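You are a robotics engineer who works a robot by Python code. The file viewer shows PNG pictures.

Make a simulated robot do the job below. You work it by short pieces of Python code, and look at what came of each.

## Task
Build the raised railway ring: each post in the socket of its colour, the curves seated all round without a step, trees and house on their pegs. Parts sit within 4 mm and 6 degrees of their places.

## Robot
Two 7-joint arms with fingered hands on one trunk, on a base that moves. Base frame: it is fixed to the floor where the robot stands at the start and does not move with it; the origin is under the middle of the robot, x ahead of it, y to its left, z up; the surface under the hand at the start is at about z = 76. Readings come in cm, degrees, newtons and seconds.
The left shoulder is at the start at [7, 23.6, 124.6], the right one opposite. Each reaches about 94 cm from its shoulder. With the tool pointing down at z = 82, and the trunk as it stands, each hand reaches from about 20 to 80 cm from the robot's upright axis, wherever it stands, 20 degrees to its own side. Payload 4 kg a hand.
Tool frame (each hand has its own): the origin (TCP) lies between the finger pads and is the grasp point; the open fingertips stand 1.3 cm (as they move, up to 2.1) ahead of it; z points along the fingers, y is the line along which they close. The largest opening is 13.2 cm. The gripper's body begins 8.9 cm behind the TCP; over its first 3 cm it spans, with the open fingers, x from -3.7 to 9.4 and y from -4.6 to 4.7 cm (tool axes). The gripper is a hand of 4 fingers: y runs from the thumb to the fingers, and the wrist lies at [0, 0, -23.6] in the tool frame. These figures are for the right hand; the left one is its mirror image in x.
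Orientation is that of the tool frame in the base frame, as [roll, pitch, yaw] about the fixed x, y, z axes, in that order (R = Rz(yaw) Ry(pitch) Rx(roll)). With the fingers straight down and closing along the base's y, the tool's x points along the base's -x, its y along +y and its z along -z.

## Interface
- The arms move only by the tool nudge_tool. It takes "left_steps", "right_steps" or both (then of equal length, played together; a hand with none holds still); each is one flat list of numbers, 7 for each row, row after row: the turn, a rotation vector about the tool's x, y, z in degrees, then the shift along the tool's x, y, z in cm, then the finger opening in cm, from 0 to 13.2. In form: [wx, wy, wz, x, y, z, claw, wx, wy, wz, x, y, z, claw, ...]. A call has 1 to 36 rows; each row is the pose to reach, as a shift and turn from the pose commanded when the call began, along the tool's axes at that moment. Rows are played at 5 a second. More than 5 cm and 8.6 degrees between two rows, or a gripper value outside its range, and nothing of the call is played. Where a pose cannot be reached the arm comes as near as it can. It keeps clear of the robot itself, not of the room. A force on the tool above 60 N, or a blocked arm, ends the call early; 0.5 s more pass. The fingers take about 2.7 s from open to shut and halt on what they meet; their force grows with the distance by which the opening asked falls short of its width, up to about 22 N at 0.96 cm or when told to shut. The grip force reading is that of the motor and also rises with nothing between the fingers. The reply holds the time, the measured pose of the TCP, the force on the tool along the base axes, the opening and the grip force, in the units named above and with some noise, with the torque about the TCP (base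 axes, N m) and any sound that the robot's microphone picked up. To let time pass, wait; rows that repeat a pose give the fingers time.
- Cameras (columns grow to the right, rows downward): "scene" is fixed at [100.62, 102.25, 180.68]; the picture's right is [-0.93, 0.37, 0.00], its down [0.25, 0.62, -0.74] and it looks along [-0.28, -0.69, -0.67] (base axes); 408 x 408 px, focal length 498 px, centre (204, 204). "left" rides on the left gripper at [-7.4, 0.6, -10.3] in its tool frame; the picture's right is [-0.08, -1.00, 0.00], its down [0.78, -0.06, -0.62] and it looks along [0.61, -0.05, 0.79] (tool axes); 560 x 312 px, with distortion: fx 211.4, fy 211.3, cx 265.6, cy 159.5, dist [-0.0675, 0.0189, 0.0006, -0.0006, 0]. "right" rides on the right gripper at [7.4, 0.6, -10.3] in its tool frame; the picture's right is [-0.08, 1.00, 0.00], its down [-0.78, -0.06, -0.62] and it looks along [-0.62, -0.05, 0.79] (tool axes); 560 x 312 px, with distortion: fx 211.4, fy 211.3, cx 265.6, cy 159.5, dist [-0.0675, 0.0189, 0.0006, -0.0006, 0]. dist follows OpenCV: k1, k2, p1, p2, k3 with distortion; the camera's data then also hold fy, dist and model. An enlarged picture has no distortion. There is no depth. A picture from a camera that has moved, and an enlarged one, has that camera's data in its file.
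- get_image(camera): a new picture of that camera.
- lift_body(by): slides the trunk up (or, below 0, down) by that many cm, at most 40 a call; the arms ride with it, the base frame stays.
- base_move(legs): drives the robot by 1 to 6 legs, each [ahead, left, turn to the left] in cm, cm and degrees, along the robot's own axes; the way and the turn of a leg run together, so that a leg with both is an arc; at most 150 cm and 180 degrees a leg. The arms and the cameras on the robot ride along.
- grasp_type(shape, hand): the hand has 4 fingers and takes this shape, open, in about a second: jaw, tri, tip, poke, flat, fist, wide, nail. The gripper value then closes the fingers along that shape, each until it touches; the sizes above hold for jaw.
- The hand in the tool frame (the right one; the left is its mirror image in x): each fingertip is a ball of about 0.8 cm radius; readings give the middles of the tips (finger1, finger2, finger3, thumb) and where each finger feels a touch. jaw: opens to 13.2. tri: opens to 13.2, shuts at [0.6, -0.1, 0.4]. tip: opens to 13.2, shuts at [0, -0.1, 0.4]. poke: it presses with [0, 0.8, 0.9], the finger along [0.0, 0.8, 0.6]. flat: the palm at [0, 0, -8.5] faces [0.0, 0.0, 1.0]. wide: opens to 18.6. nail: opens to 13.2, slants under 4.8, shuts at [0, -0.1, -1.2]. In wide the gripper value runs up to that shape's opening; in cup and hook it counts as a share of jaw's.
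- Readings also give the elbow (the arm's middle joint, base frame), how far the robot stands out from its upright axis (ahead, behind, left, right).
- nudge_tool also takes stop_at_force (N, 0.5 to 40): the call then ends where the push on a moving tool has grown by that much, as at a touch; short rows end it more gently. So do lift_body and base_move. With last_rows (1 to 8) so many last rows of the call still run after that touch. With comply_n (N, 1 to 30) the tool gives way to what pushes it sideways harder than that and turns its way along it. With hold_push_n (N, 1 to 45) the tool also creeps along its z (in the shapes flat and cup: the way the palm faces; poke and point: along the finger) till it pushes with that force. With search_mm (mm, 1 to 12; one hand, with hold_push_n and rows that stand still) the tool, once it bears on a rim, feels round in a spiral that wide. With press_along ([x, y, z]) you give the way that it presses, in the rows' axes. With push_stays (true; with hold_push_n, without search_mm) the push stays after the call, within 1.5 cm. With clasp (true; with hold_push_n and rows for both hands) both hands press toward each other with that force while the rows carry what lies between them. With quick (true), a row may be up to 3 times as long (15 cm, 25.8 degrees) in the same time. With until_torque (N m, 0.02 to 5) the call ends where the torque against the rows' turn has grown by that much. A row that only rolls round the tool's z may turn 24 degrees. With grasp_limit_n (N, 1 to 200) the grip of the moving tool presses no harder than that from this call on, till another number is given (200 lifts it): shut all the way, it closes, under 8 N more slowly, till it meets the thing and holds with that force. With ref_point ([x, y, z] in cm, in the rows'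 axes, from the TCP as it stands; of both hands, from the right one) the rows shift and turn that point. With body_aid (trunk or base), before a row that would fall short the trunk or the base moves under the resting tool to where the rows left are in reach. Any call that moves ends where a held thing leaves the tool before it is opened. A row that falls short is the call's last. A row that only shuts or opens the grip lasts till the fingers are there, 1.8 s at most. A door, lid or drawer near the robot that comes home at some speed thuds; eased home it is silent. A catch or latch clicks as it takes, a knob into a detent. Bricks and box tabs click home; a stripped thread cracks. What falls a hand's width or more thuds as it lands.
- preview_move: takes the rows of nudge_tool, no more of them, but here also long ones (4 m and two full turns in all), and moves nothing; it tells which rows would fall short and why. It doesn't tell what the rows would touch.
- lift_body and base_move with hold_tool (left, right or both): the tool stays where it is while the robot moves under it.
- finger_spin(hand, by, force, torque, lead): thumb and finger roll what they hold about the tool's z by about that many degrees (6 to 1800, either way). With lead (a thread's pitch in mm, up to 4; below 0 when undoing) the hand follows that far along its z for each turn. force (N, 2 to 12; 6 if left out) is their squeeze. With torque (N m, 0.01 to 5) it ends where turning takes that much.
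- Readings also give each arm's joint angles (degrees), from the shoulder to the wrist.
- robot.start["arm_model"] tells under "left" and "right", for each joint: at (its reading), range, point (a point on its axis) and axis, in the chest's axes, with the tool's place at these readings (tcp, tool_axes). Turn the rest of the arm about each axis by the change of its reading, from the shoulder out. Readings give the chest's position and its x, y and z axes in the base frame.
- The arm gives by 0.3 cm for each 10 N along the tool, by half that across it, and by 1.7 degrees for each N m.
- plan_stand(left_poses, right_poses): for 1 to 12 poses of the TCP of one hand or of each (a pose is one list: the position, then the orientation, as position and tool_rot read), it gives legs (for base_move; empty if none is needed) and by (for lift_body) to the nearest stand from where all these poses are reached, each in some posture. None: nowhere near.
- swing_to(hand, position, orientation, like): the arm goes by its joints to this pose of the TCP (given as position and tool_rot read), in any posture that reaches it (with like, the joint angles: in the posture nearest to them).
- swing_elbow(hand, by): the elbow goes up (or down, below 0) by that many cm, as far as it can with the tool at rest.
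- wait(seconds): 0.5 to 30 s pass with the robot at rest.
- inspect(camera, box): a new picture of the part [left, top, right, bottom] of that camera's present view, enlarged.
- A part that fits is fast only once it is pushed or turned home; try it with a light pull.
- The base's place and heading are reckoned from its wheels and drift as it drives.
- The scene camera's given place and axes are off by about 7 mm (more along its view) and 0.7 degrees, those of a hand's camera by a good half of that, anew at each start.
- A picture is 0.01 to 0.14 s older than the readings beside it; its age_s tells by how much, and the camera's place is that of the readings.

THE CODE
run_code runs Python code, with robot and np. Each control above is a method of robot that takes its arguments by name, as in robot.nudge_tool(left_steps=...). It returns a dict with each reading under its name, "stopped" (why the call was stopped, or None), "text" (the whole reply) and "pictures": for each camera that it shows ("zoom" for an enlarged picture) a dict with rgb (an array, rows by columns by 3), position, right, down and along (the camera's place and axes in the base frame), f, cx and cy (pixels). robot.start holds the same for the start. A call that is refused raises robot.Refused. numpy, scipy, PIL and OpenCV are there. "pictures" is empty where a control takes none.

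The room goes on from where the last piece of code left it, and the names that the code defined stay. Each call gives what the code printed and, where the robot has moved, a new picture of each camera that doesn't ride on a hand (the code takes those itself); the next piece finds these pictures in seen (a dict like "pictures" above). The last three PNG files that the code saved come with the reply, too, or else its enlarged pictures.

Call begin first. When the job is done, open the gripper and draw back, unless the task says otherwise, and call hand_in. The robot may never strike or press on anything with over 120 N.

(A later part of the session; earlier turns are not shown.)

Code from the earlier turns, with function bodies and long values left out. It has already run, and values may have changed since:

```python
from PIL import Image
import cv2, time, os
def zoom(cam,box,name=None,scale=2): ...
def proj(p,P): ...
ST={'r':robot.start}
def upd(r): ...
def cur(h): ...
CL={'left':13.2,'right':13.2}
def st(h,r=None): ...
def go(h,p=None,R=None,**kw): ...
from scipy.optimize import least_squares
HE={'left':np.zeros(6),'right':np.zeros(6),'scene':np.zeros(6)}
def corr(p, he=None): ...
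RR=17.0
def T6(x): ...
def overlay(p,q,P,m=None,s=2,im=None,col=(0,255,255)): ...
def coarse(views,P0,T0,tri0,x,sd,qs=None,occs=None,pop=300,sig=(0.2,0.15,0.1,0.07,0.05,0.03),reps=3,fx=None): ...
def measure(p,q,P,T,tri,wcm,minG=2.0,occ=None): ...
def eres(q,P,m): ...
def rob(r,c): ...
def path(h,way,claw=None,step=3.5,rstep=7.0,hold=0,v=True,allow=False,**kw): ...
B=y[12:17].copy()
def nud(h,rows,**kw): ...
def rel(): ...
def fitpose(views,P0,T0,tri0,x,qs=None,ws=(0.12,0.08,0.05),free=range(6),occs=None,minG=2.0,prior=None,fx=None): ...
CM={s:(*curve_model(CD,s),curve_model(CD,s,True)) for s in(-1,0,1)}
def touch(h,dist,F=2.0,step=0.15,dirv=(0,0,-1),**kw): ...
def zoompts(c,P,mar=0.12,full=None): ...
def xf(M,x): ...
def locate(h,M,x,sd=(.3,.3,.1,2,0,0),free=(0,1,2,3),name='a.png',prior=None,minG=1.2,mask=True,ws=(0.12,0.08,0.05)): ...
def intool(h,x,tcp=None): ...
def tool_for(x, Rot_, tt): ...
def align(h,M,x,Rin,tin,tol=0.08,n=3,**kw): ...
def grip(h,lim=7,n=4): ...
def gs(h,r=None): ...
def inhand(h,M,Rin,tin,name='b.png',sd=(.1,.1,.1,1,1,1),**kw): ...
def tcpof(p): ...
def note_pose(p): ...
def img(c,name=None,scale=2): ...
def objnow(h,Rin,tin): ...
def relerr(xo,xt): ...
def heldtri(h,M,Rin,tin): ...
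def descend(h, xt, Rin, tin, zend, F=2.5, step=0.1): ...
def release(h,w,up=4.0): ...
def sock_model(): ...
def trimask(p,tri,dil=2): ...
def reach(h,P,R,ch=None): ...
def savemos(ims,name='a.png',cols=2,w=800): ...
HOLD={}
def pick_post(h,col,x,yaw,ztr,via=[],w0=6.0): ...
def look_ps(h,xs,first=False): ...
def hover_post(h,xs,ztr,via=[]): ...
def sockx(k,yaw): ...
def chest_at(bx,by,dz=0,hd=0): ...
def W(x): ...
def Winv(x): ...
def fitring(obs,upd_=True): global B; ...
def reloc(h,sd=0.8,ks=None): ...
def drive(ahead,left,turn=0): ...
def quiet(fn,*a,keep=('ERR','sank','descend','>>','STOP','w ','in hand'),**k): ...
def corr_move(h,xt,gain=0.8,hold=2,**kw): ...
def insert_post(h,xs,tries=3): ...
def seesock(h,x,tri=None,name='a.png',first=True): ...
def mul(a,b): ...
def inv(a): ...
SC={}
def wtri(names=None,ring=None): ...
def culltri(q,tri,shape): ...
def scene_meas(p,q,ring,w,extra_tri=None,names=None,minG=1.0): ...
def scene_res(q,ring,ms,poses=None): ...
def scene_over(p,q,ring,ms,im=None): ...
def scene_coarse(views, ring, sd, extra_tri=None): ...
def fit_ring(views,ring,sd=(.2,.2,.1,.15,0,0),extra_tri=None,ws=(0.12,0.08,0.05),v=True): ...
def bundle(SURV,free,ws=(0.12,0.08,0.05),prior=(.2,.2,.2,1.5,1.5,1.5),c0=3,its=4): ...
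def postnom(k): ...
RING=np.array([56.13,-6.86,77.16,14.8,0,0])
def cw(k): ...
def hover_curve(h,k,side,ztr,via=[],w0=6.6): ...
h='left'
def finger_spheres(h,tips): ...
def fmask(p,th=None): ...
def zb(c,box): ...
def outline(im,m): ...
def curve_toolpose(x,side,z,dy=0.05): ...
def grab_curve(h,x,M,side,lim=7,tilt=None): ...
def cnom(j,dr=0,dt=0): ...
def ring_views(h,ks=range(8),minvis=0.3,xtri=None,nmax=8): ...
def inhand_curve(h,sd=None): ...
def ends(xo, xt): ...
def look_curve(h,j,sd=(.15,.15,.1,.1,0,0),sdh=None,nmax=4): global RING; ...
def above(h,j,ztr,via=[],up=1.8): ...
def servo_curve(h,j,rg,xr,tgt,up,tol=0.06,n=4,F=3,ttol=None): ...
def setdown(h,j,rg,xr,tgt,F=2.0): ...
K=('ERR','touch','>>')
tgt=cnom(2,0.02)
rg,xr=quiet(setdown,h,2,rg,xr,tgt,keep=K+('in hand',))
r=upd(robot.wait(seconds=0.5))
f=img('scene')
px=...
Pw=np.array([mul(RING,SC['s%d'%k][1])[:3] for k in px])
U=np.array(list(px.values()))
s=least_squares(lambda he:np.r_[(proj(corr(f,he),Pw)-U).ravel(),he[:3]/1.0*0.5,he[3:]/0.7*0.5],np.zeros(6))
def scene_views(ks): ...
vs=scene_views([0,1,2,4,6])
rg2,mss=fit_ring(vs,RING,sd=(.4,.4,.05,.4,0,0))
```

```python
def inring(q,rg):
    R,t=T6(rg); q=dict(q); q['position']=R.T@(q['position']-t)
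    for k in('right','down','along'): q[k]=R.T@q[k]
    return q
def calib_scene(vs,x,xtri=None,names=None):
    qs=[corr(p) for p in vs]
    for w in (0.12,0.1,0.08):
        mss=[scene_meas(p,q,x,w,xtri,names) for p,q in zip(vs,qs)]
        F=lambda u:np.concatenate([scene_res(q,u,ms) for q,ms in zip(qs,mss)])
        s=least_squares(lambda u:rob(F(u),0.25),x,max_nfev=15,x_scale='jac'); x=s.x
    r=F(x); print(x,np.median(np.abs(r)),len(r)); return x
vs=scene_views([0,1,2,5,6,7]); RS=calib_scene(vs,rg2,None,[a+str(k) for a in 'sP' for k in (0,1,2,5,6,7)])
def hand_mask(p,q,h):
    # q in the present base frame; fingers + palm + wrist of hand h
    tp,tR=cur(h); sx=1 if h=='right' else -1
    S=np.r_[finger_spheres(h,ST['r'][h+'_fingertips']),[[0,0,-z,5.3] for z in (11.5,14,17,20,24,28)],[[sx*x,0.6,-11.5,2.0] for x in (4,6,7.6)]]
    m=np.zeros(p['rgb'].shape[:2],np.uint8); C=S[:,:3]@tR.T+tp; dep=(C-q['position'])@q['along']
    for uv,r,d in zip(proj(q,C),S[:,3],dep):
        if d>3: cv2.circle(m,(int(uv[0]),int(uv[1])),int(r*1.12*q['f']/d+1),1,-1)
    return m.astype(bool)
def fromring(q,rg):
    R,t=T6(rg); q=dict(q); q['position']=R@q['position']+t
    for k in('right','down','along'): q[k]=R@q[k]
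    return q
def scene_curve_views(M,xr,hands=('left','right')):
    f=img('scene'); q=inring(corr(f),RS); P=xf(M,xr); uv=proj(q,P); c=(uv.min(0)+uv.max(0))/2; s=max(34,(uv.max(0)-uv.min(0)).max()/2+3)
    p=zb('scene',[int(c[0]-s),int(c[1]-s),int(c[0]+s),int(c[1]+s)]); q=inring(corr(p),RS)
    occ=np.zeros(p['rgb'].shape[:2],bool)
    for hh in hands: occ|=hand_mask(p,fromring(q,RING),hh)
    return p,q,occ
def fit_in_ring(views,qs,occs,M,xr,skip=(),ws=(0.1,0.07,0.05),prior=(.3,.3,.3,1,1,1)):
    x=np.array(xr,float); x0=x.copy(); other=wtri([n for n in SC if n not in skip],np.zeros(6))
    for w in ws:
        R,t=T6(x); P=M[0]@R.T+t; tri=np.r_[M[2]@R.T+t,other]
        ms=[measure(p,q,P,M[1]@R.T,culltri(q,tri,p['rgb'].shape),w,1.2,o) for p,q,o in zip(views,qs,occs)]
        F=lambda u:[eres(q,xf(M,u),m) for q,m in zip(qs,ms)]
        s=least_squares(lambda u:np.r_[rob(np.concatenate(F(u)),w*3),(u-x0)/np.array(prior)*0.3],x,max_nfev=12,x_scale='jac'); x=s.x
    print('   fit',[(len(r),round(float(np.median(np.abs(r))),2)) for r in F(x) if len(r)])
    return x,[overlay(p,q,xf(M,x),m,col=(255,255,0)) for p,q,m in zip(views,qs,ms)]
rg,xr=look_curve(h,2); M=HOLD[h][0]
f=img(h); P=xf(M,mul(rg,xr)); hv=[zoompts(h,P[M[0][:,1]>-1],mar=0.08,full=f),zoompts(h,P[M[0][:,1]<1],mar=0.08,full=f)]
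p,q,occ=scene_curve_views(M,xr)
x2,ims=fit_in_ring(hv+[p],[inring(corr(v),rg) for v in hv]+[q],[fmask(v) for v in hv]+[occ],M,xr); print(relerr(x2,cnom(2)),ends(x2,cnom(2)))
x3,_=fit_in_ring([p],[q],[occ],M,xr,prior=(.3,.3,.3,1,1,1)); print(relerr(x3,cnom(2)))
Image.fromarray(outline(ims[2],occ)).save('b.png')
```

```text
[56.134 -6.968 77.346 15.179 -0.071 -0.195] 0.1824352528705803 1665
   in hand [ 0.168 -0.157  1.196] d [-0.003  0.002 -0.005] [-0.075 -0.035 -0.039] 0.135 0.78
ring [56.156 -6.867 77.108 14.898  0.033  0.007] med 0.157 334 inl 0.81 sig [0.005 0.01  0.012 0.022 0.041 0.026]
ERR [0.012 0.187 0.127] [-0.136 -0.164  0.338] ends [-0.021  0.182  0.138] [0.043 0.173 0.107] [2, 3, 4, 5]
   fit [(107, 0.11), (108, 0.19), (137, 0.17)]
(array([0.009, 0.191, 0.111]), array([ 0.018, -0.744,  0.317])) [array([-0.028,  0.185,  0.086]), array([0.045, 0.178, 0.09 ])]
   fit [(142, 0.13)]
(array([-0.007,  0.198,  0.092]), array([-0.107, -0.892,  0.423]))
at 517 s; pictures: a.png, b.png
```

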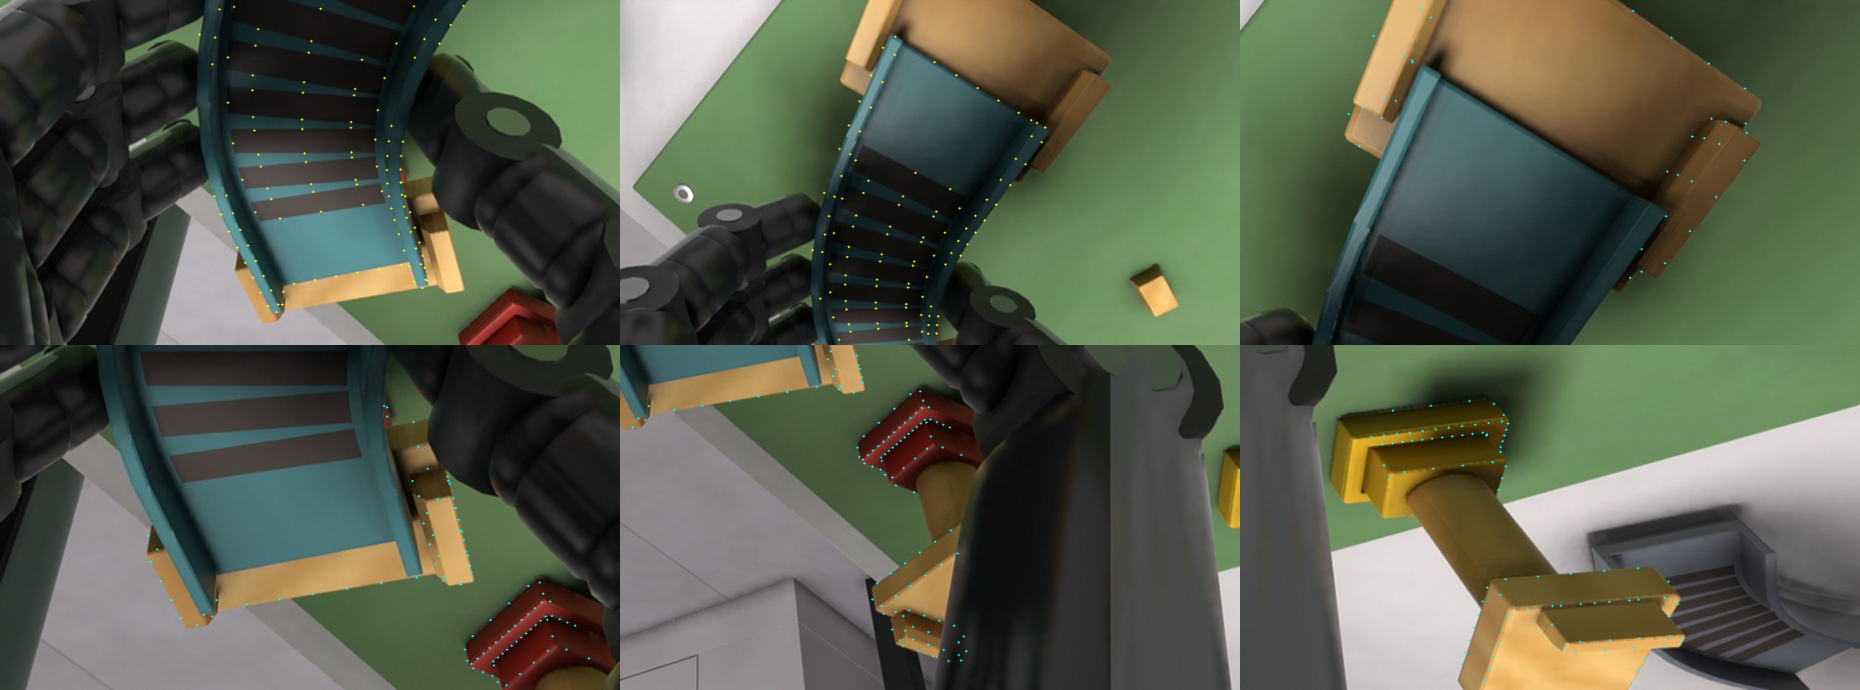

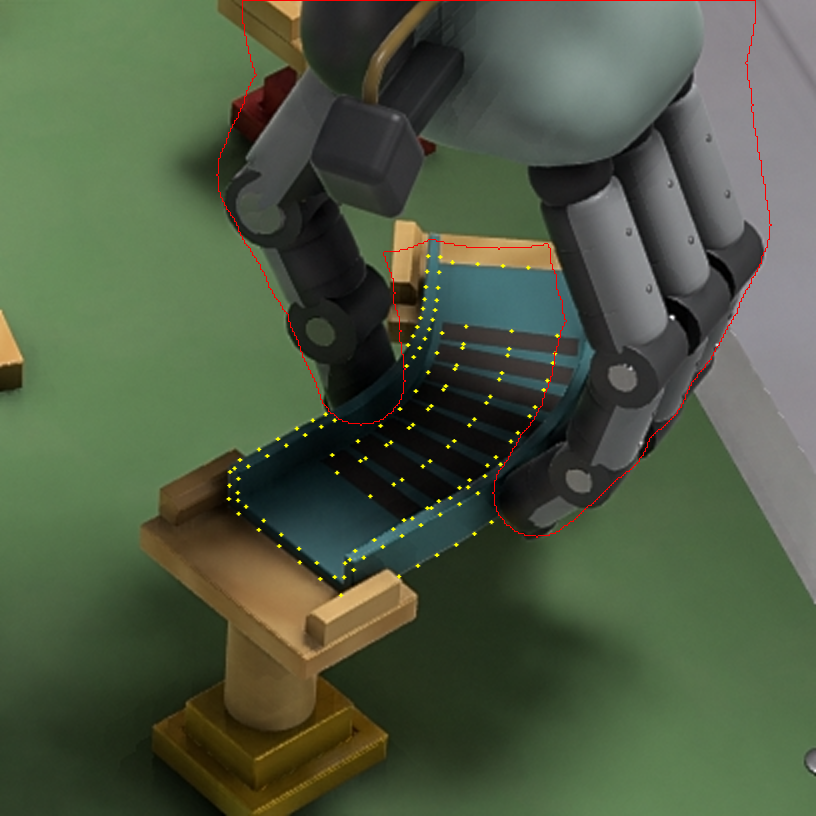

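```python
def servo_final(h,j,rg,xr,tgt,up=0.11,ttol=0.04,rtol=0.08,n=10,F=4):
    for i in range(n+1):
        en=ends(xr,tgt); e,a=relerr(xr,tgt)
        if max(abs(en[0][0]),abs(en[1][0]))<rtol and max(abs(en[0][1]),abs(en[1][1]))<ttol and np.abs(a[:2]).max()<1.0 and max(en[0][2],en[1][2])<0.2: return rg,xr,True
        if i==n: break
        r=corr_move(h,mul(rg,tgt+np.array([0,0,up,0,0,0])),gain=0.65,stop_at_force=F,allow=True)
        if r['stopped']: print('ERR contact')
        rg,xr=look_curve(h,j)
    return rg,xr,False
rg,xr,ok=quiet(servo_final,h,2,rg,xr,tgt,keep=K); print(ok)
```

```text
ERR [0.019 0.068 0.114] [-0.222 -0.233 -0.184] ends [-0.03   0.068  0.131] [0.066 0.053 0.081] [2, 3, 4, 5]
ERR [0.012 0.071 0.107] [-0.215 -0.273 -0.242] ends [-0.044  0.067  0.123] [0.067 0.057 0.074] [2, 3, 4, 5]
ERR [ 0.062 -0.07   0.097] [-0.316  0.16   0.174] ends [ 0.105 -0.038  0.138] [ 0.011 -0.086  0.066] [2, 3, 4, 5]
ERR [-0.011 -0.072  0.103] [-0.153 -0.187  0.346] ends [ 0.058 -0.066  0.115] [-0.078 -0.057  0.08 ] [2, 3, 4, 5]
ERR [-0.077 -0.089  0.106] [-0.113 -0.403 -0.224] ends [-0.063 -0.115  0.106] [-0.079 -0.056  0.081] [2, 3, 4, 5]
ERR [-0.033 -0.043  0.092] [-0.101 -0.295 -0.085] ends [-0.024 -0.053  0.094] [-0.037 -0.028  0.071] [2, 3, 4, 5]
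ERR [ 0.032 -0.005  0.068] [-0.072  0.17  -0.182] ends [0.011 0.005 0.081] [ 0.049 -0.02   0.065] [2, 3, 4, 5]
True
at 523 s; pictures: scene, a.png
```

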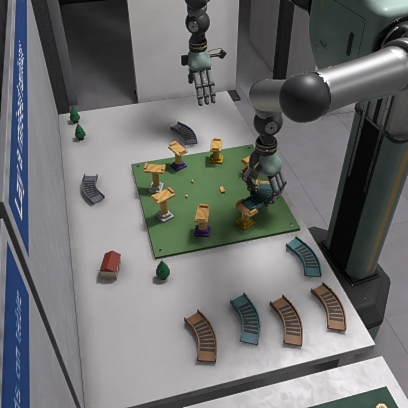

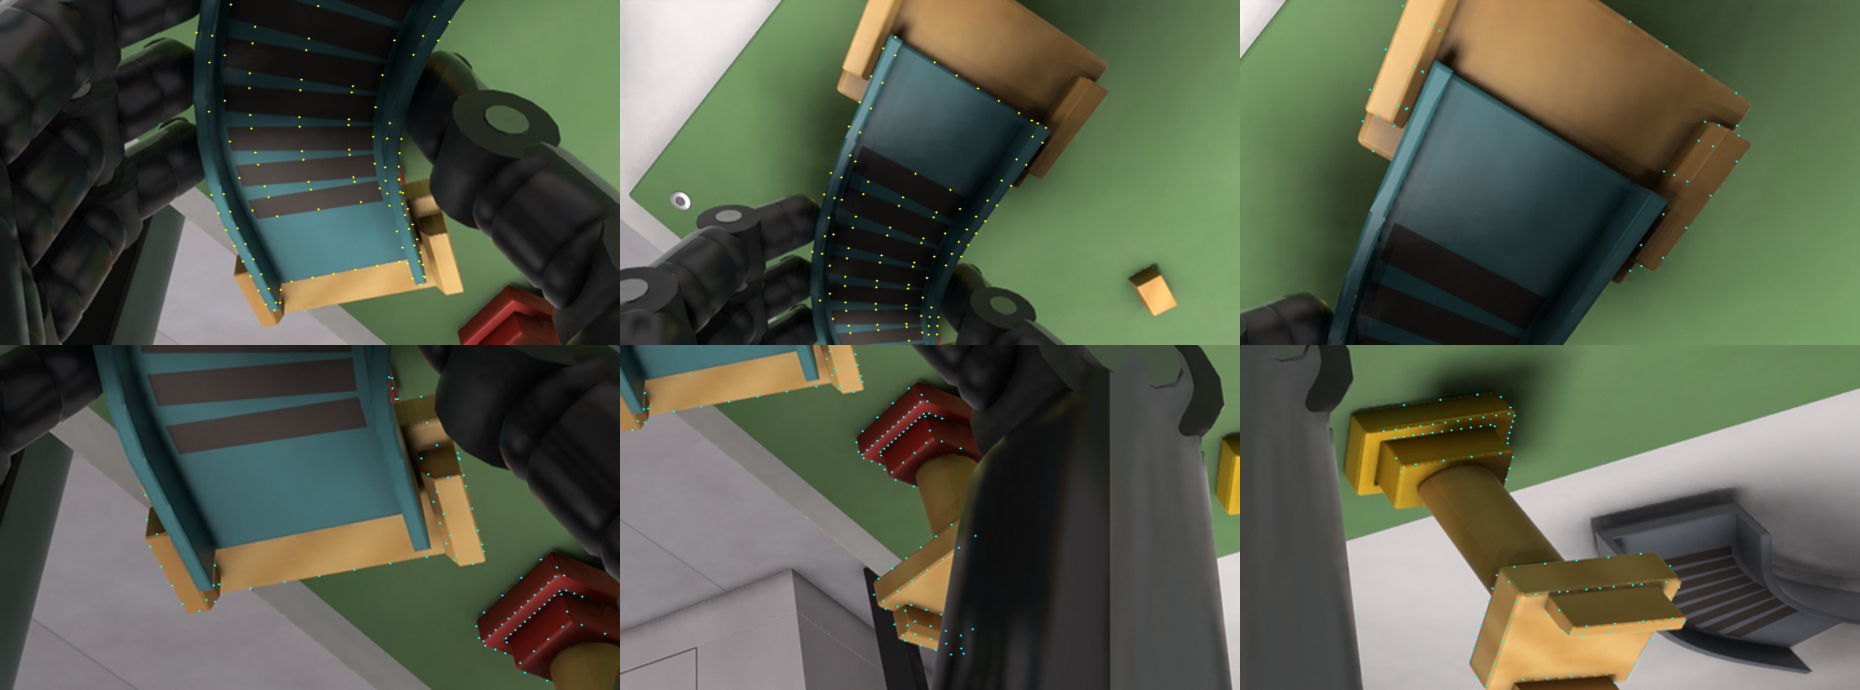

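```python
def measure_placed(h,j,M,xr,hands=('left','right'),sd=(.15,.15,.1,.1,0,0),posts=True):
    global RING
    name='C%d'%j; SC.pop(name,None); img(h)
    R,t=T6(mul(RING,xr)); xtri=M[2]@R.T+t; vs=ring_views(h,xtri=xtri,nmax=5); rg,mss=fit_ring(vs,RING,sd,xtri); RING=rg.copy(); RING[4:]=0
    f=img(h); P=xf(M,mul(rg,xr)); hv=[zoompts(h,P[M[0][:,1]>-1],mar=0.1,full=f),zoompts(h,P[M[0][:,1]<1],mar=0.1,full=f)]
    qs=[inring(corr(v),rg) for v in hv]; occ=[fmask(v) for v in hv]
    x,sc=coarse(hv,*M,xr,(.12,.12,.03,.5,.1,.1),qs=qs,occs=occ,sig=(0.12,0.07,0.04,0.025))
    p,q,o=scene_curve_views(M,x,hands)
    x,ims=fit_in_ring(hv+[p],qs+[q],occ+[o],M,x); SC[name]=[M,x]
    e,a=relerr(x,cnom(j)); en=ends(x,cnom(j)); print('ERR placed',j,e,a,'ends',en[0],en[1])
    savemos(ims[:2]+[cv2.resize(ims[2],(624,624))],'a.png',3,620); return x
def let_go(h,j,xr,up=3.5):
    for w in (4.5,5.0,6.2): CL[h]=w; nud(h,[[0,0,0,0,0,0,w]]*2)
    p,R=cur(h); go(h,p+[0,0,up],R,step=0.8,hold=1,v=False)
    x=cnom(j); x[:2]=xr[:2]; x[3]=xr[3]; x[2]+=0.03
    return measure_placed(h,j,HOLD[h][0],x)
x=let_go(h,2,xr); zoom('scene',[220,160,290,230],'b.png',2);
```

```text
ring [56.121 -6.898 77.135 14.958 -0.008 -0.138] med 0.134 410 inl 0.89 sig [0.004 0.006 0.01  0.014 0.03  0.025]
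   fit [(128, 0.11), (124, 0.18), (182, 0.13)]
ERR placed 2 [0.04  0.028 0.021] [-0.043  0.179  0.018] ends [0.028 0.042 0.032] [0.046 0.011 0.022]
at 527 s; pictures: scene, a.png, b.png
```

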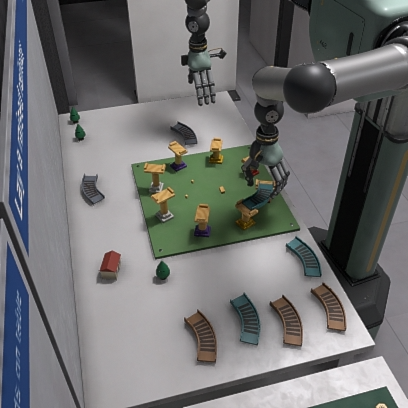

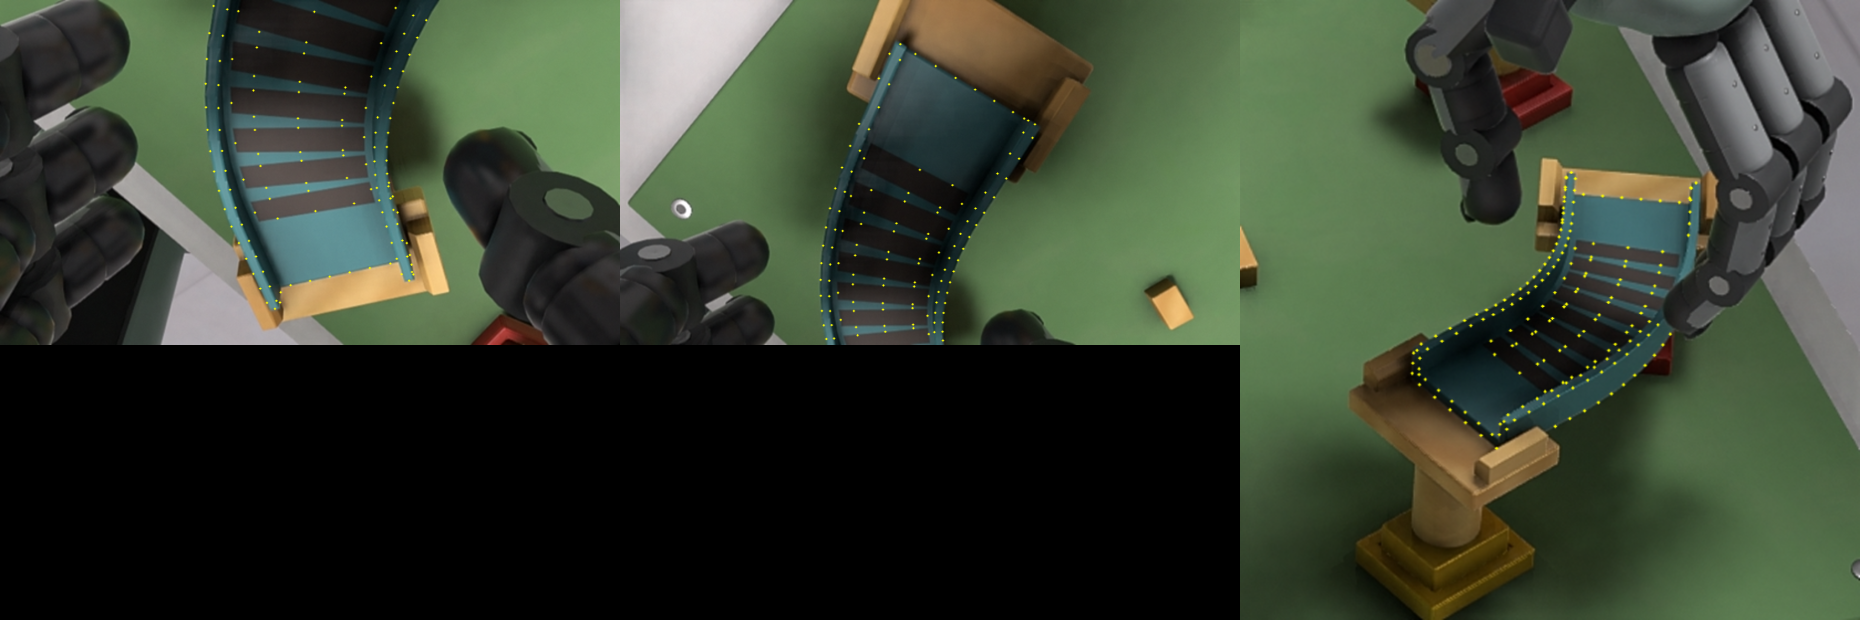

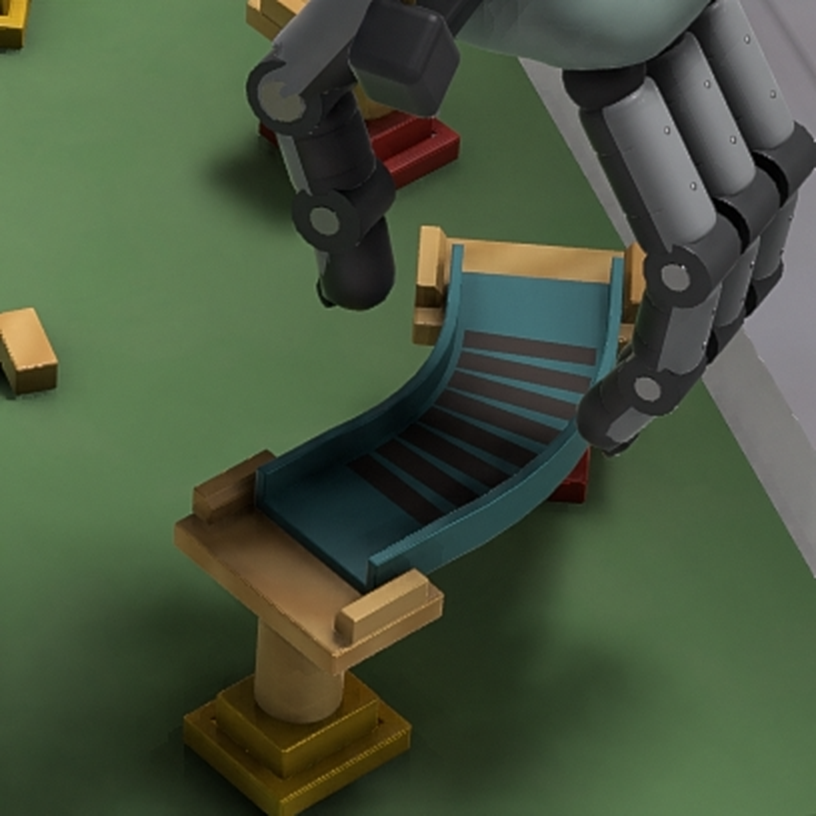

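```python
EXCL=set()
_sm=scene_meas
def scene_meas(p,q,ring,w,extra_tri=None,names=None,minG=1.0):
    return _sm(p,q,ring,w,extra_tri,[n for n in (names or SC) if n not in EXCL],minG)
def cturn(j,dr,dt): return mul([0,0,0,np.degrees(dt/RR),0,0],cnom(j,dr))
def above(h,tgt,ztr,via=[],up=2.0):
    M,Rin,tin=HOLD[h]; P,R=tool_for(mul(RING,tgt)+[0,0,up,0,0,0],Rin,tin); p,R0=cur(h)
    path(h,[(np.r_[p[:2],max(ztr,p[2])],R0)]+via+[([P[0],P[1],max(ztr,P[2])],R),(P,R)],hold=2)
def upd_B(): B[:3]=RING[[0,1,3]]
upd_B()
x,inf=quiet(hover_curve,h,'t1',1,90,keep=('loc',)); assert inf['inl']>0.6
quiet(grab_curve,h,x,CM[-1],1); os.replace('a.png','b.png')
EXCL={'C2'}; t0_=cturn(1,0.02,-0.3)
above(h,t0_,91); rg,xr=quiet(look_curve,h,1,sd=(.25,.25,.1,.2,0,0),sdh=(.05,.05,.05,.5,.5,.5),keep=K+('ring',))
```

```text
loc [ 41.429  27.228  76.339 177.616   2.55    5.88 ] sc 0.80 0.16 186 0.74 sig [0.004 0.011 0.017 0.063]
ERR [-0.007 -0.116  0.075]
  >> stopped in row 11 (left hand): the force on the tool changed by as much as was asked; the commanded pose now lies on the row's line, as far along
ERR touch dz 1.1299148849191596
w 3.84 g 7.0 F [0.9, -0.6, -0.6] tips [[-2.29, 2.65, 0.43], [0.01, 2.97, 0.39], [2.25, 2.58, 0.57], [-0.03, -2.93, 0.38]] touch ['left_touch: [[-2.2, 
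   in hand [ 0.097 -0.034  1.294] tilt [0.266 0.301 0.192]
w 3.84 g 7.1 F [-0.3, -0.4, -0.4] tips [[-2.29, 2.65, 0.43], [0.01, 2.97, 0.39], [2.25, 2.58, 0.57], [-0.03, -2.93, 0.38]] touch ['left_touch: [[-2.25
left pos [58.54, 10.39, 87.43] rot [177.3, 6.7, 171.5] F [0.2, -0.6, -0.7] w 3.86 g 7.1 q [98.9, 25.7, -118.4, 108.2, -64.8, -7.0, -107.3]
ring [56.163 -6.829 77.067 14.892 -0.013  0.067] med 0.195 202 inl 0.73 sig [0.009 0.008 0.015 0.02  0.047 0.045]
ERR [-0.13  -0.21   2.237] [-0.39  -0.061 -0.856] ends [-0.139 -0.256  2.279] [-0.101 -0.158  2.191] [1, 2, 3, 4]
at 545 s; pictures: scene, b.png, a.png
```

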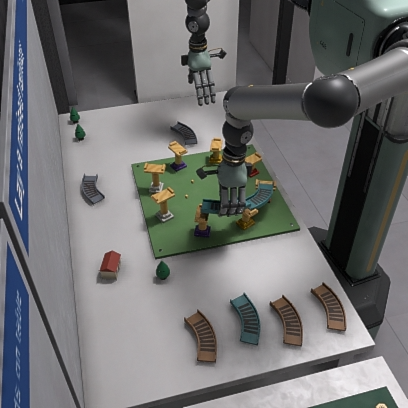

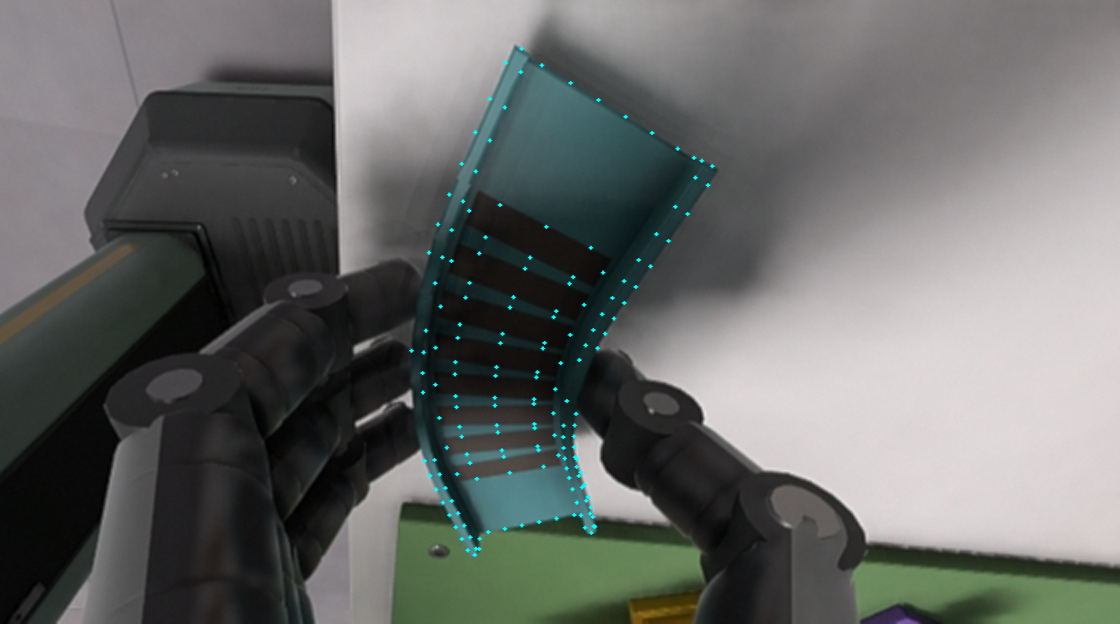

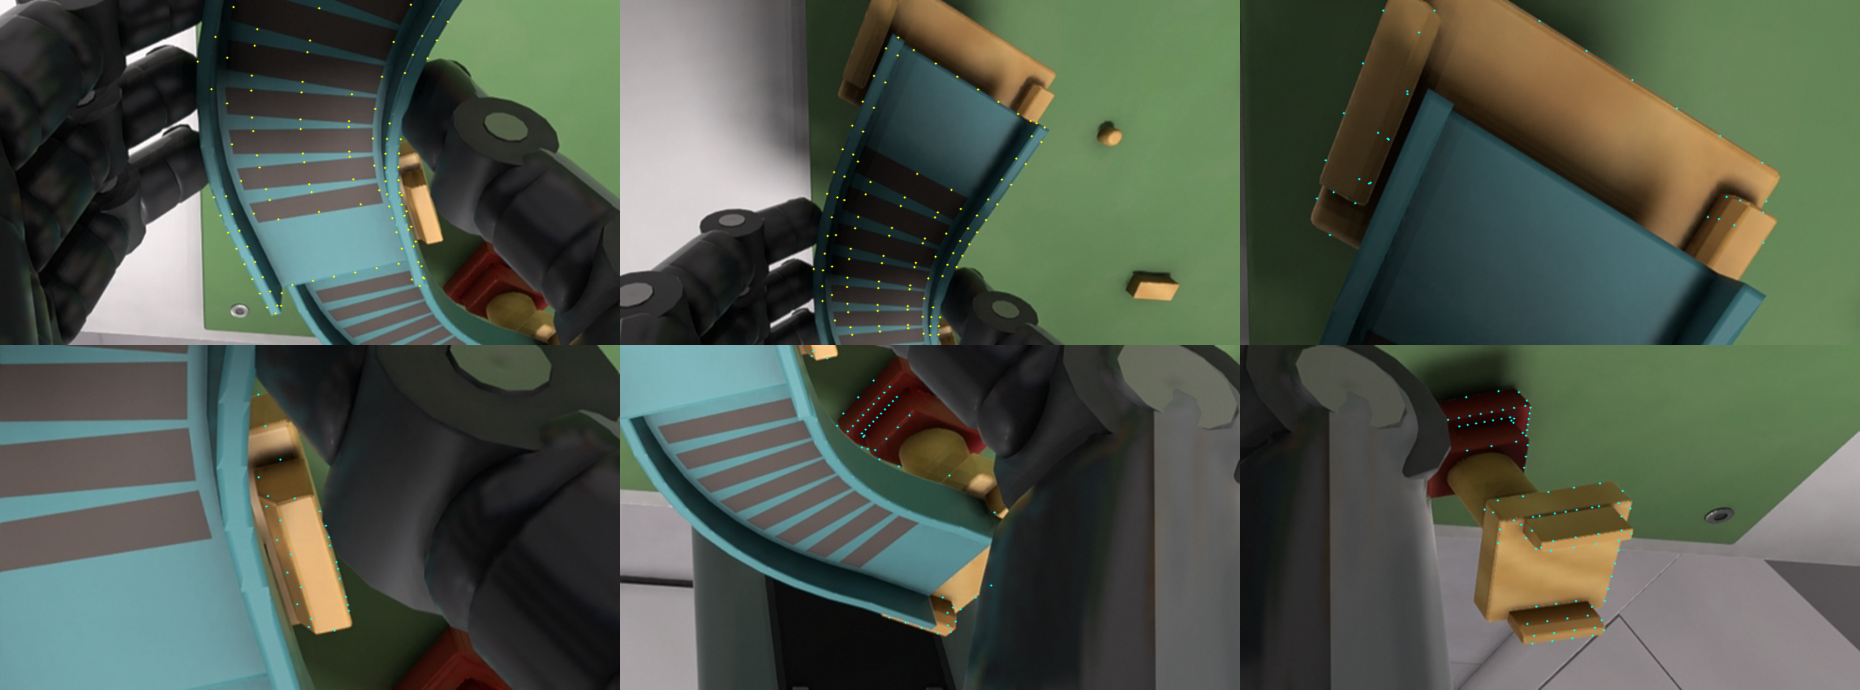

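```python
EXCL=set()
def seat(h,j,rg,xr,away,dt,dr=0.02):
    t0_=cturn(j,dr,away)
    rg,xr=servo_curve(h,j,rg,xr,t0_,1.45,tol=0.1)
    rg,xr=servo_curve(h,j,rg,xr,t0_,0.75,tol=0.1,n=3)
    rg,xr=servo_curve(h,j,rg,xr,cturn(j,dr,away*0.6),0.2,tol=0.12,n=2)
    return servo_final(h,j,rg,xr,cturn(j,dr,dt),n=12)
rg,xr,ok=quiet(seat,h,1,rg,xr,-0.3,0.02,keep=K); print(ok)
```

```text
ERR [-0.03  -0.326  1.277] [ 0.175 -0.547 -0.803] ends [ 0.004 -0.324  1.239] [-0.058 -0.303  1.28 ] [1, 3, 4, 5]
ERR [ 0.06  -0.401  0.875] [-0.26  -0.215 -0.759] ends [ 0.12  -0.358  0.897] [-0.009 -0.406  0.839] [1, 2, 3, 4]
  >> stopped in row 3 (left hand): the force on the tool changed by as much as was asked; the commanded pose now lies on the row's line, as far along 
ERR [ 0.019 -0.24   0.32 ] [-2.214  0.355 -0.735] ends [ 0.022 -0.219  0.582] [ 0.009 -0.244  0.079] [1, 2, 3, 4]
ERR contact
ERR [ 0.038 -0.24   0.323] [-2.296  0.167 -0.799] ends [ 0.032 -0.213  0.588] [ 0.034 -0.253  0.067] [1, 2, 3, 4]
ERR [ 0.042 -0.111  0.292] [-2.128  0.697 -0.17 ] ends [ 0.061 -0.084  0.555] [ 0.013 -0.125  0.071] [1, 2, 3, 4]
ERR [ 0.029 -0.041  0.218] [-1.408  0.569  0.06 ] ends [ 0.049 -0.024  0.395] [ 0.002 -0.05   0.076] [1, 2, 3, 4]
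ERR [ 0.023 -0.007  0.159] [-0.341  0.369  0.218] ends [0.049 0.006 0.209] [-0.007 -0.012  0.131] [1, 2, 3, 4]
ERR [ 0.026 -0.042  0.254] [-2.067  0.893  0.038] ends [ 0.045 -0.023  0.516] [ 0.001 -0.051  0.047] [1, 2, 3, 4]
ERR [-0.042 -0.124  0.259] [-0.827 -0.015 -0.27 ] ends [-0.024 -0.134  0.353] [-0.055 -0.103  0.165] [1, 2, 4]
ERR [-0.13 -0.08  0.29] [-2.04   0.225 -0.483] ends [-0.147 -0.127  0.528] [-0.097 -0.035  0.065] [1, 2, 3, 4]
ERR [-0.136 -0.029  0.224] [-1.034 -0.154 -0.207] ends [-0.14  -0.081  0.336] [-0.113  0.021  0.102] [1, 2, 4]
ERR [-0.11  -0.095  0.14 ] [ 0.072  0.2   -0.095] ends [-0.076 -0.131  0.138] [-0.127 -0.047  0.154] [1, 2, 4]
ERR [ 0.075  0.036 -0.215] [ 1.925 -0.309  0.032] ends [ 0.058  0.067 -0.443] [ 0.078  0.002 -0.006] [1, 2, 4]
ERR [0.06  0.114 0.065] [-0.827  0.705  0.212] ends [0.036 0.133 0.18 ] [ 0.074  0.086 -0.007] [1, 2, 4]
ERR [0.062 0.055 0.171] [-1.45   0.727  0.164] ends [0.055 0.079 0.358] [0.057 0.028 0.029] [1, 2, 4]
ERR [0.051 0.008 0.102] [-0.199 -0.396 -0.077] ends [0.035 0.025 0.112] [ 0.059 -0.014  0.067] [1, 2, 4]
True
at 558 s; pictures: scene, a.png
```

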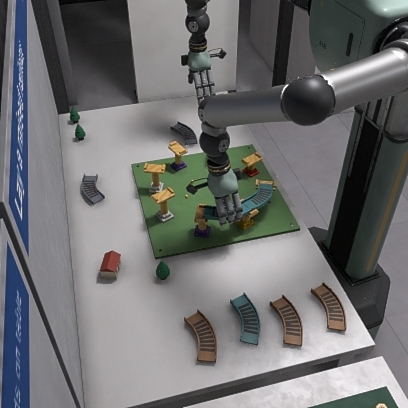

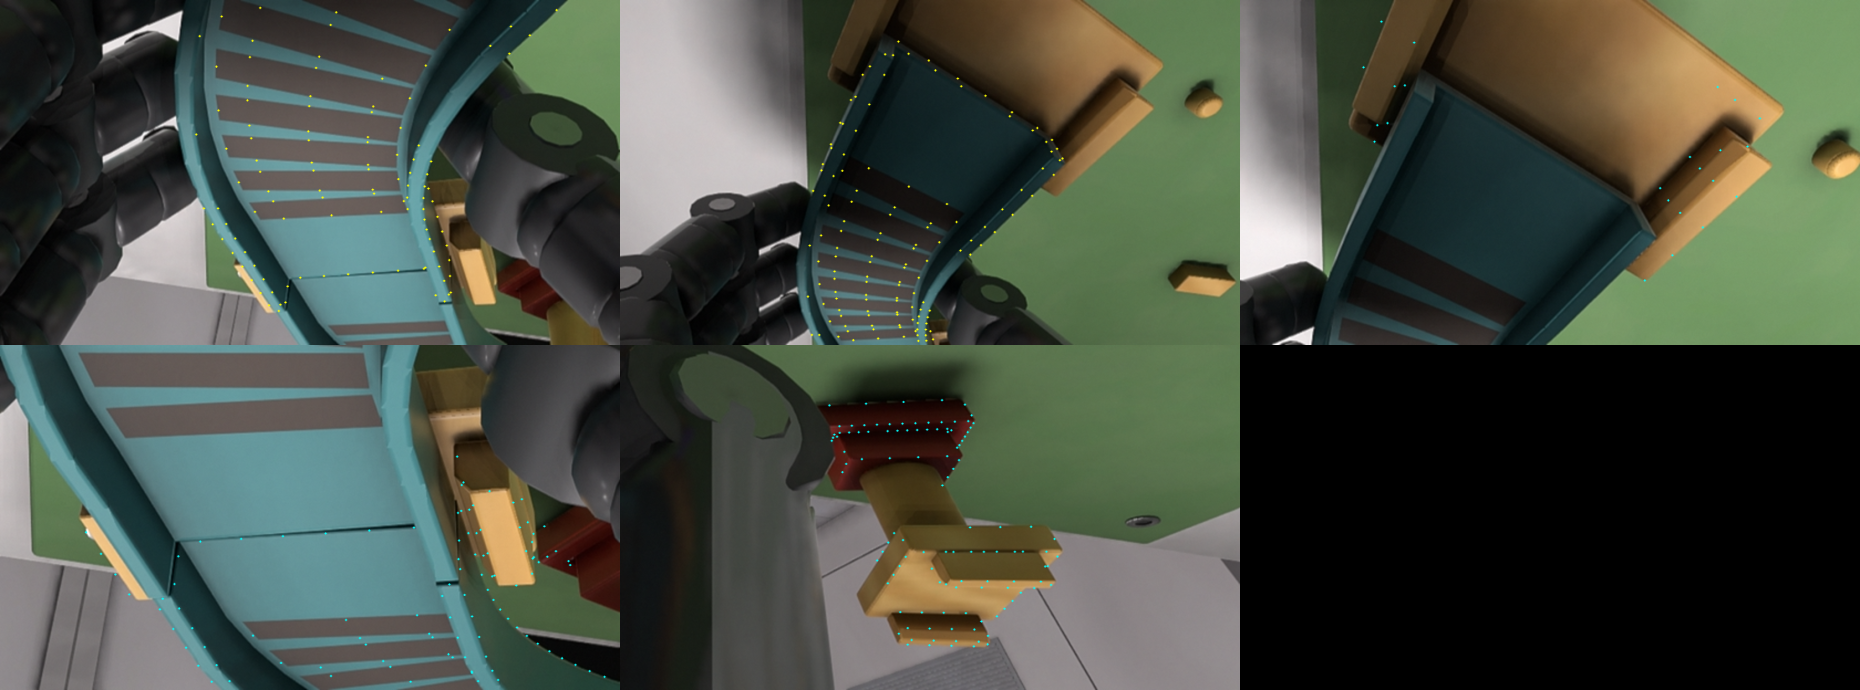

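```python
r=upd(robot.wait(seconds=0.5)); st(h); gs(h); print(r[h+'_mean force'],r[h+'_moment'])
print('tool tilt',np.degrees(np.arccos(-cur(h)[1][2,2])))
img(h,'a.png'); zoom('scene',[185,170,265,245],'b.png',2.5);
```

```text
left pos [58.33, 10.79, 84.86] rot [173.5, -7.5, 173.5] F [0.2, -0.4, -0.8] w 3.87 g 6.7 q [95.0, 17.2, -119.5, 91.4, -70.7, 8.3, -113.5]
w 3.87 g 6.7 F [0.2, -0.4, -0.8] tips [[-2.24, 2.54, 0.52], [0.01, 2.81, 0.45], [2.31, 2.59, 0.49], [-0.02, -2.83, 0.29]] touch ['left_touch: [[-2.19, 2.01, 0.2], [0.03, 2.17, 0.46], [2.22, 2.01, 0.44], [0.04, -2.15, 0.35]]']
[-0.25, -0.49, -0.23] [-0.02, 0.0, -0.01]
tool tilt 9.912527586772446
at 558 s; pictures: scene, a.png, b.png
```

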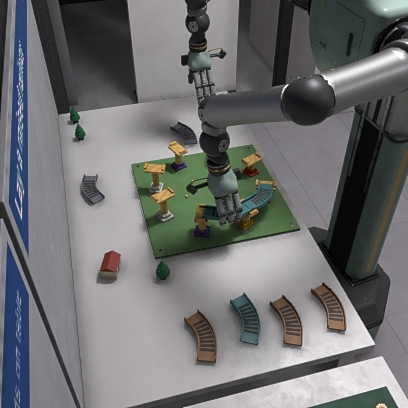

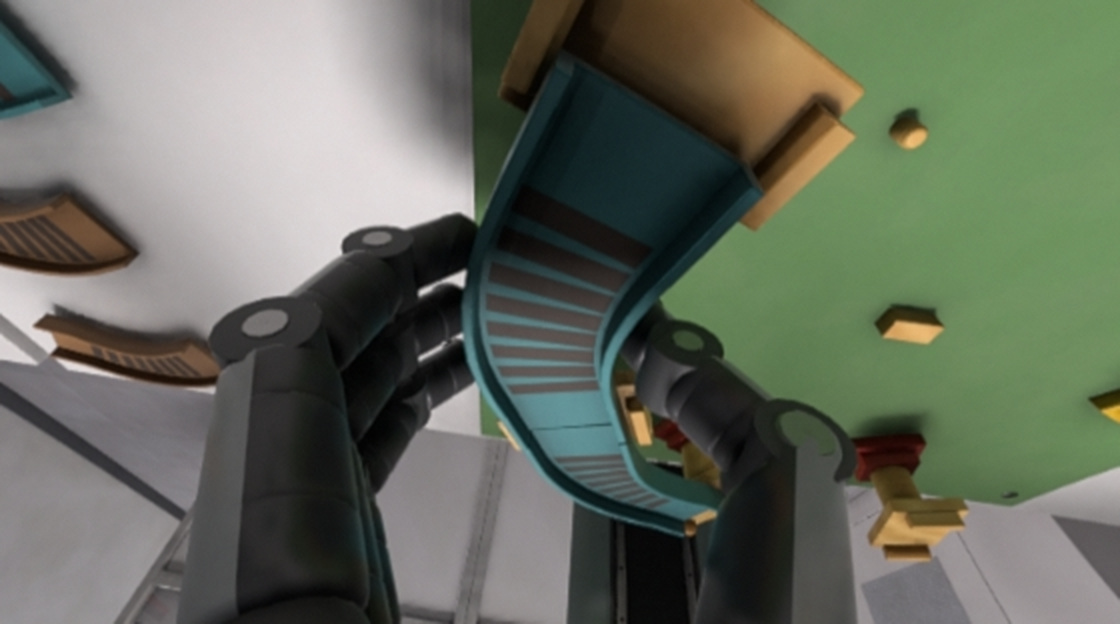

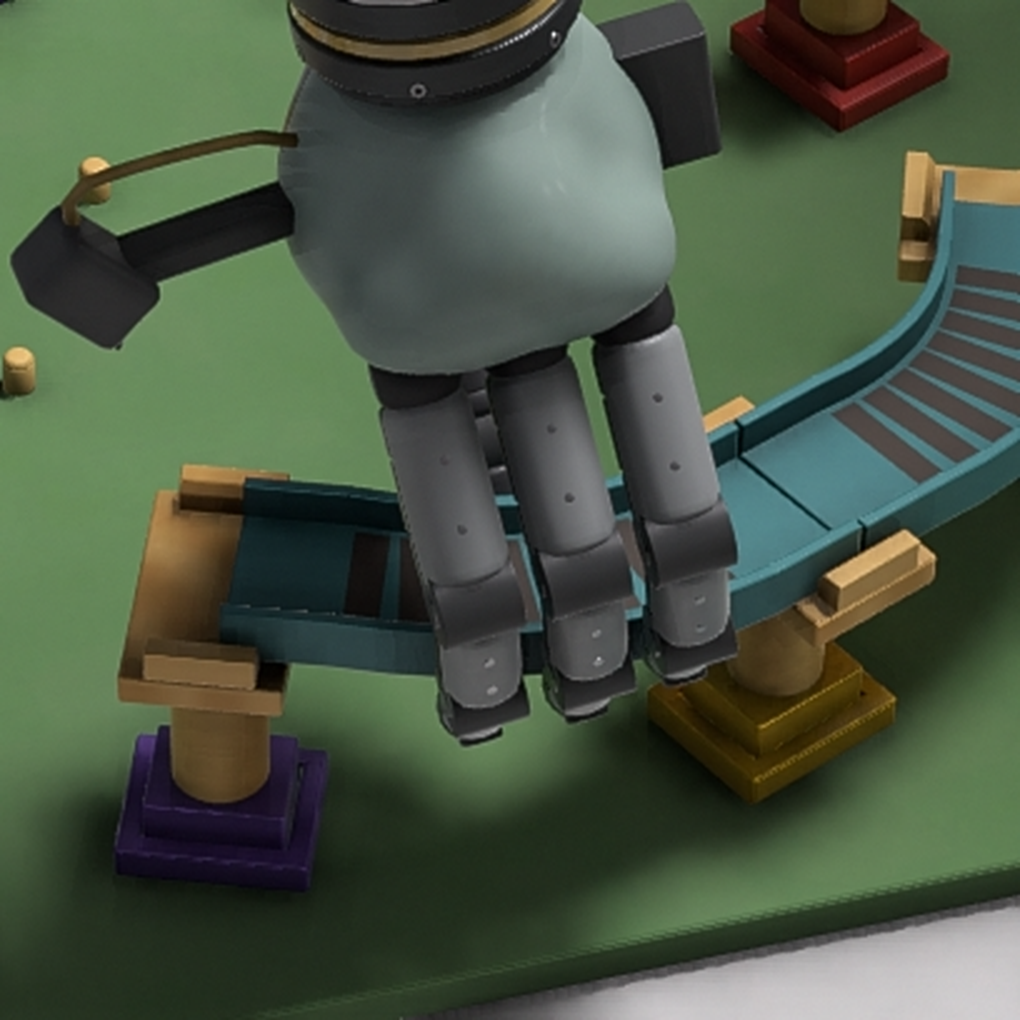

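```python
def scene_obj(name,M,x0,hands=('left','right'),sd=(.12,.12,.05,.5,.5,.5),xtri=None):
    p,q,occ=scene_curve_views(M,x0,hands)
    if xtri is not None:
        m=np.zeros(occ.shape,np.uint8)
        for t in proj(q,xtri): cv2.fillConvexPoly(m,np.round(t).astype(np.int32),1)
        occ=occ|m.astype(bool)
    x,sc=coarse([p],*M,x0,sd,qs=[q],occs=[occ],sig=(0.15,0.1,0.06,0.04))
    x,ims=fit_in_ring([p],[q],[occ],M,x,skip=(name,),prior=(.1,.1,.1,1,1,1)); return x,ims[0]
ims=[]
xc,im=scene_obj('C1',CM[-1],cnom(1)); ims.append(im); print('C1',relerr(xc,cnom(1)),ends(xc,cnom(1)))
x_,im=scene_obj('C2',CM[-1],SC['C2'][1]); ims.append(im); print('C2',relerr(x_,cnom(2)),ends(x_,cnom(2)))
SC['C1']=[CM[-1],xc]
for k in (1,2):
    x_,im=scene_obj('P%d'%k,*SC['P%d'%k]); ims.append(im); print('P',k,relerr(x_,postnom(k)))
SC.pop('C1')
savemos(ims,'b.png',2,800)
rg,xr=look_curve(h,1,sd=(.3,.3,.2,.3,0,0),sdh=(.15,.15,.15,1.5,1.5,1.5),nmax=6)
```

```text
fit [(67, 0.08)]
C1 (array([0.088, 0.192, 0.017]), array([-0.336, -0.701,  0.156])) [array([0.026, 0.214, 0.033]), array([ 0.137,  0.146, -0.043])]
   fit [(203, 0.11)]
C2 (array([0.157, 0.039, 0.008]), array([-0.055,  1.455,  0.715])) [array([0.214, 0.107, 0.058]), array([ 0.076, -0.014,  0.048])]
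   fit [(78, 0.18)]
P 1 (array([-0.032, -0.049, -0.013]), array([-0.105,  0.6  , -0.429]))
   fit [(52, 0.18)]
P 2 (array([-0.017, -0.033,  0.049]), array([-0.022,  1.351,  0.558]))
   in hand [ 0.007 -0.073  0.69 ] d [0.002 0.001 0.007] [-0.041 -0.059  0.046] 0.104 0.88
ring [56.226 -6.732 77.326 14.857 -0.163 -0.021] med 0.179 249 inl 0.73 sig [0.012 0.007 0.013 0.025 0.042 0.04 ]
ERR [ 0.024  0.275 -0.015] [-0.236 -0.351  0.325] ends [-0.045  0.268  0.001] [ 0.09   0.249 -0.052] [1, 2, 4]
at 558 s; pictures: b.png, a.png
```

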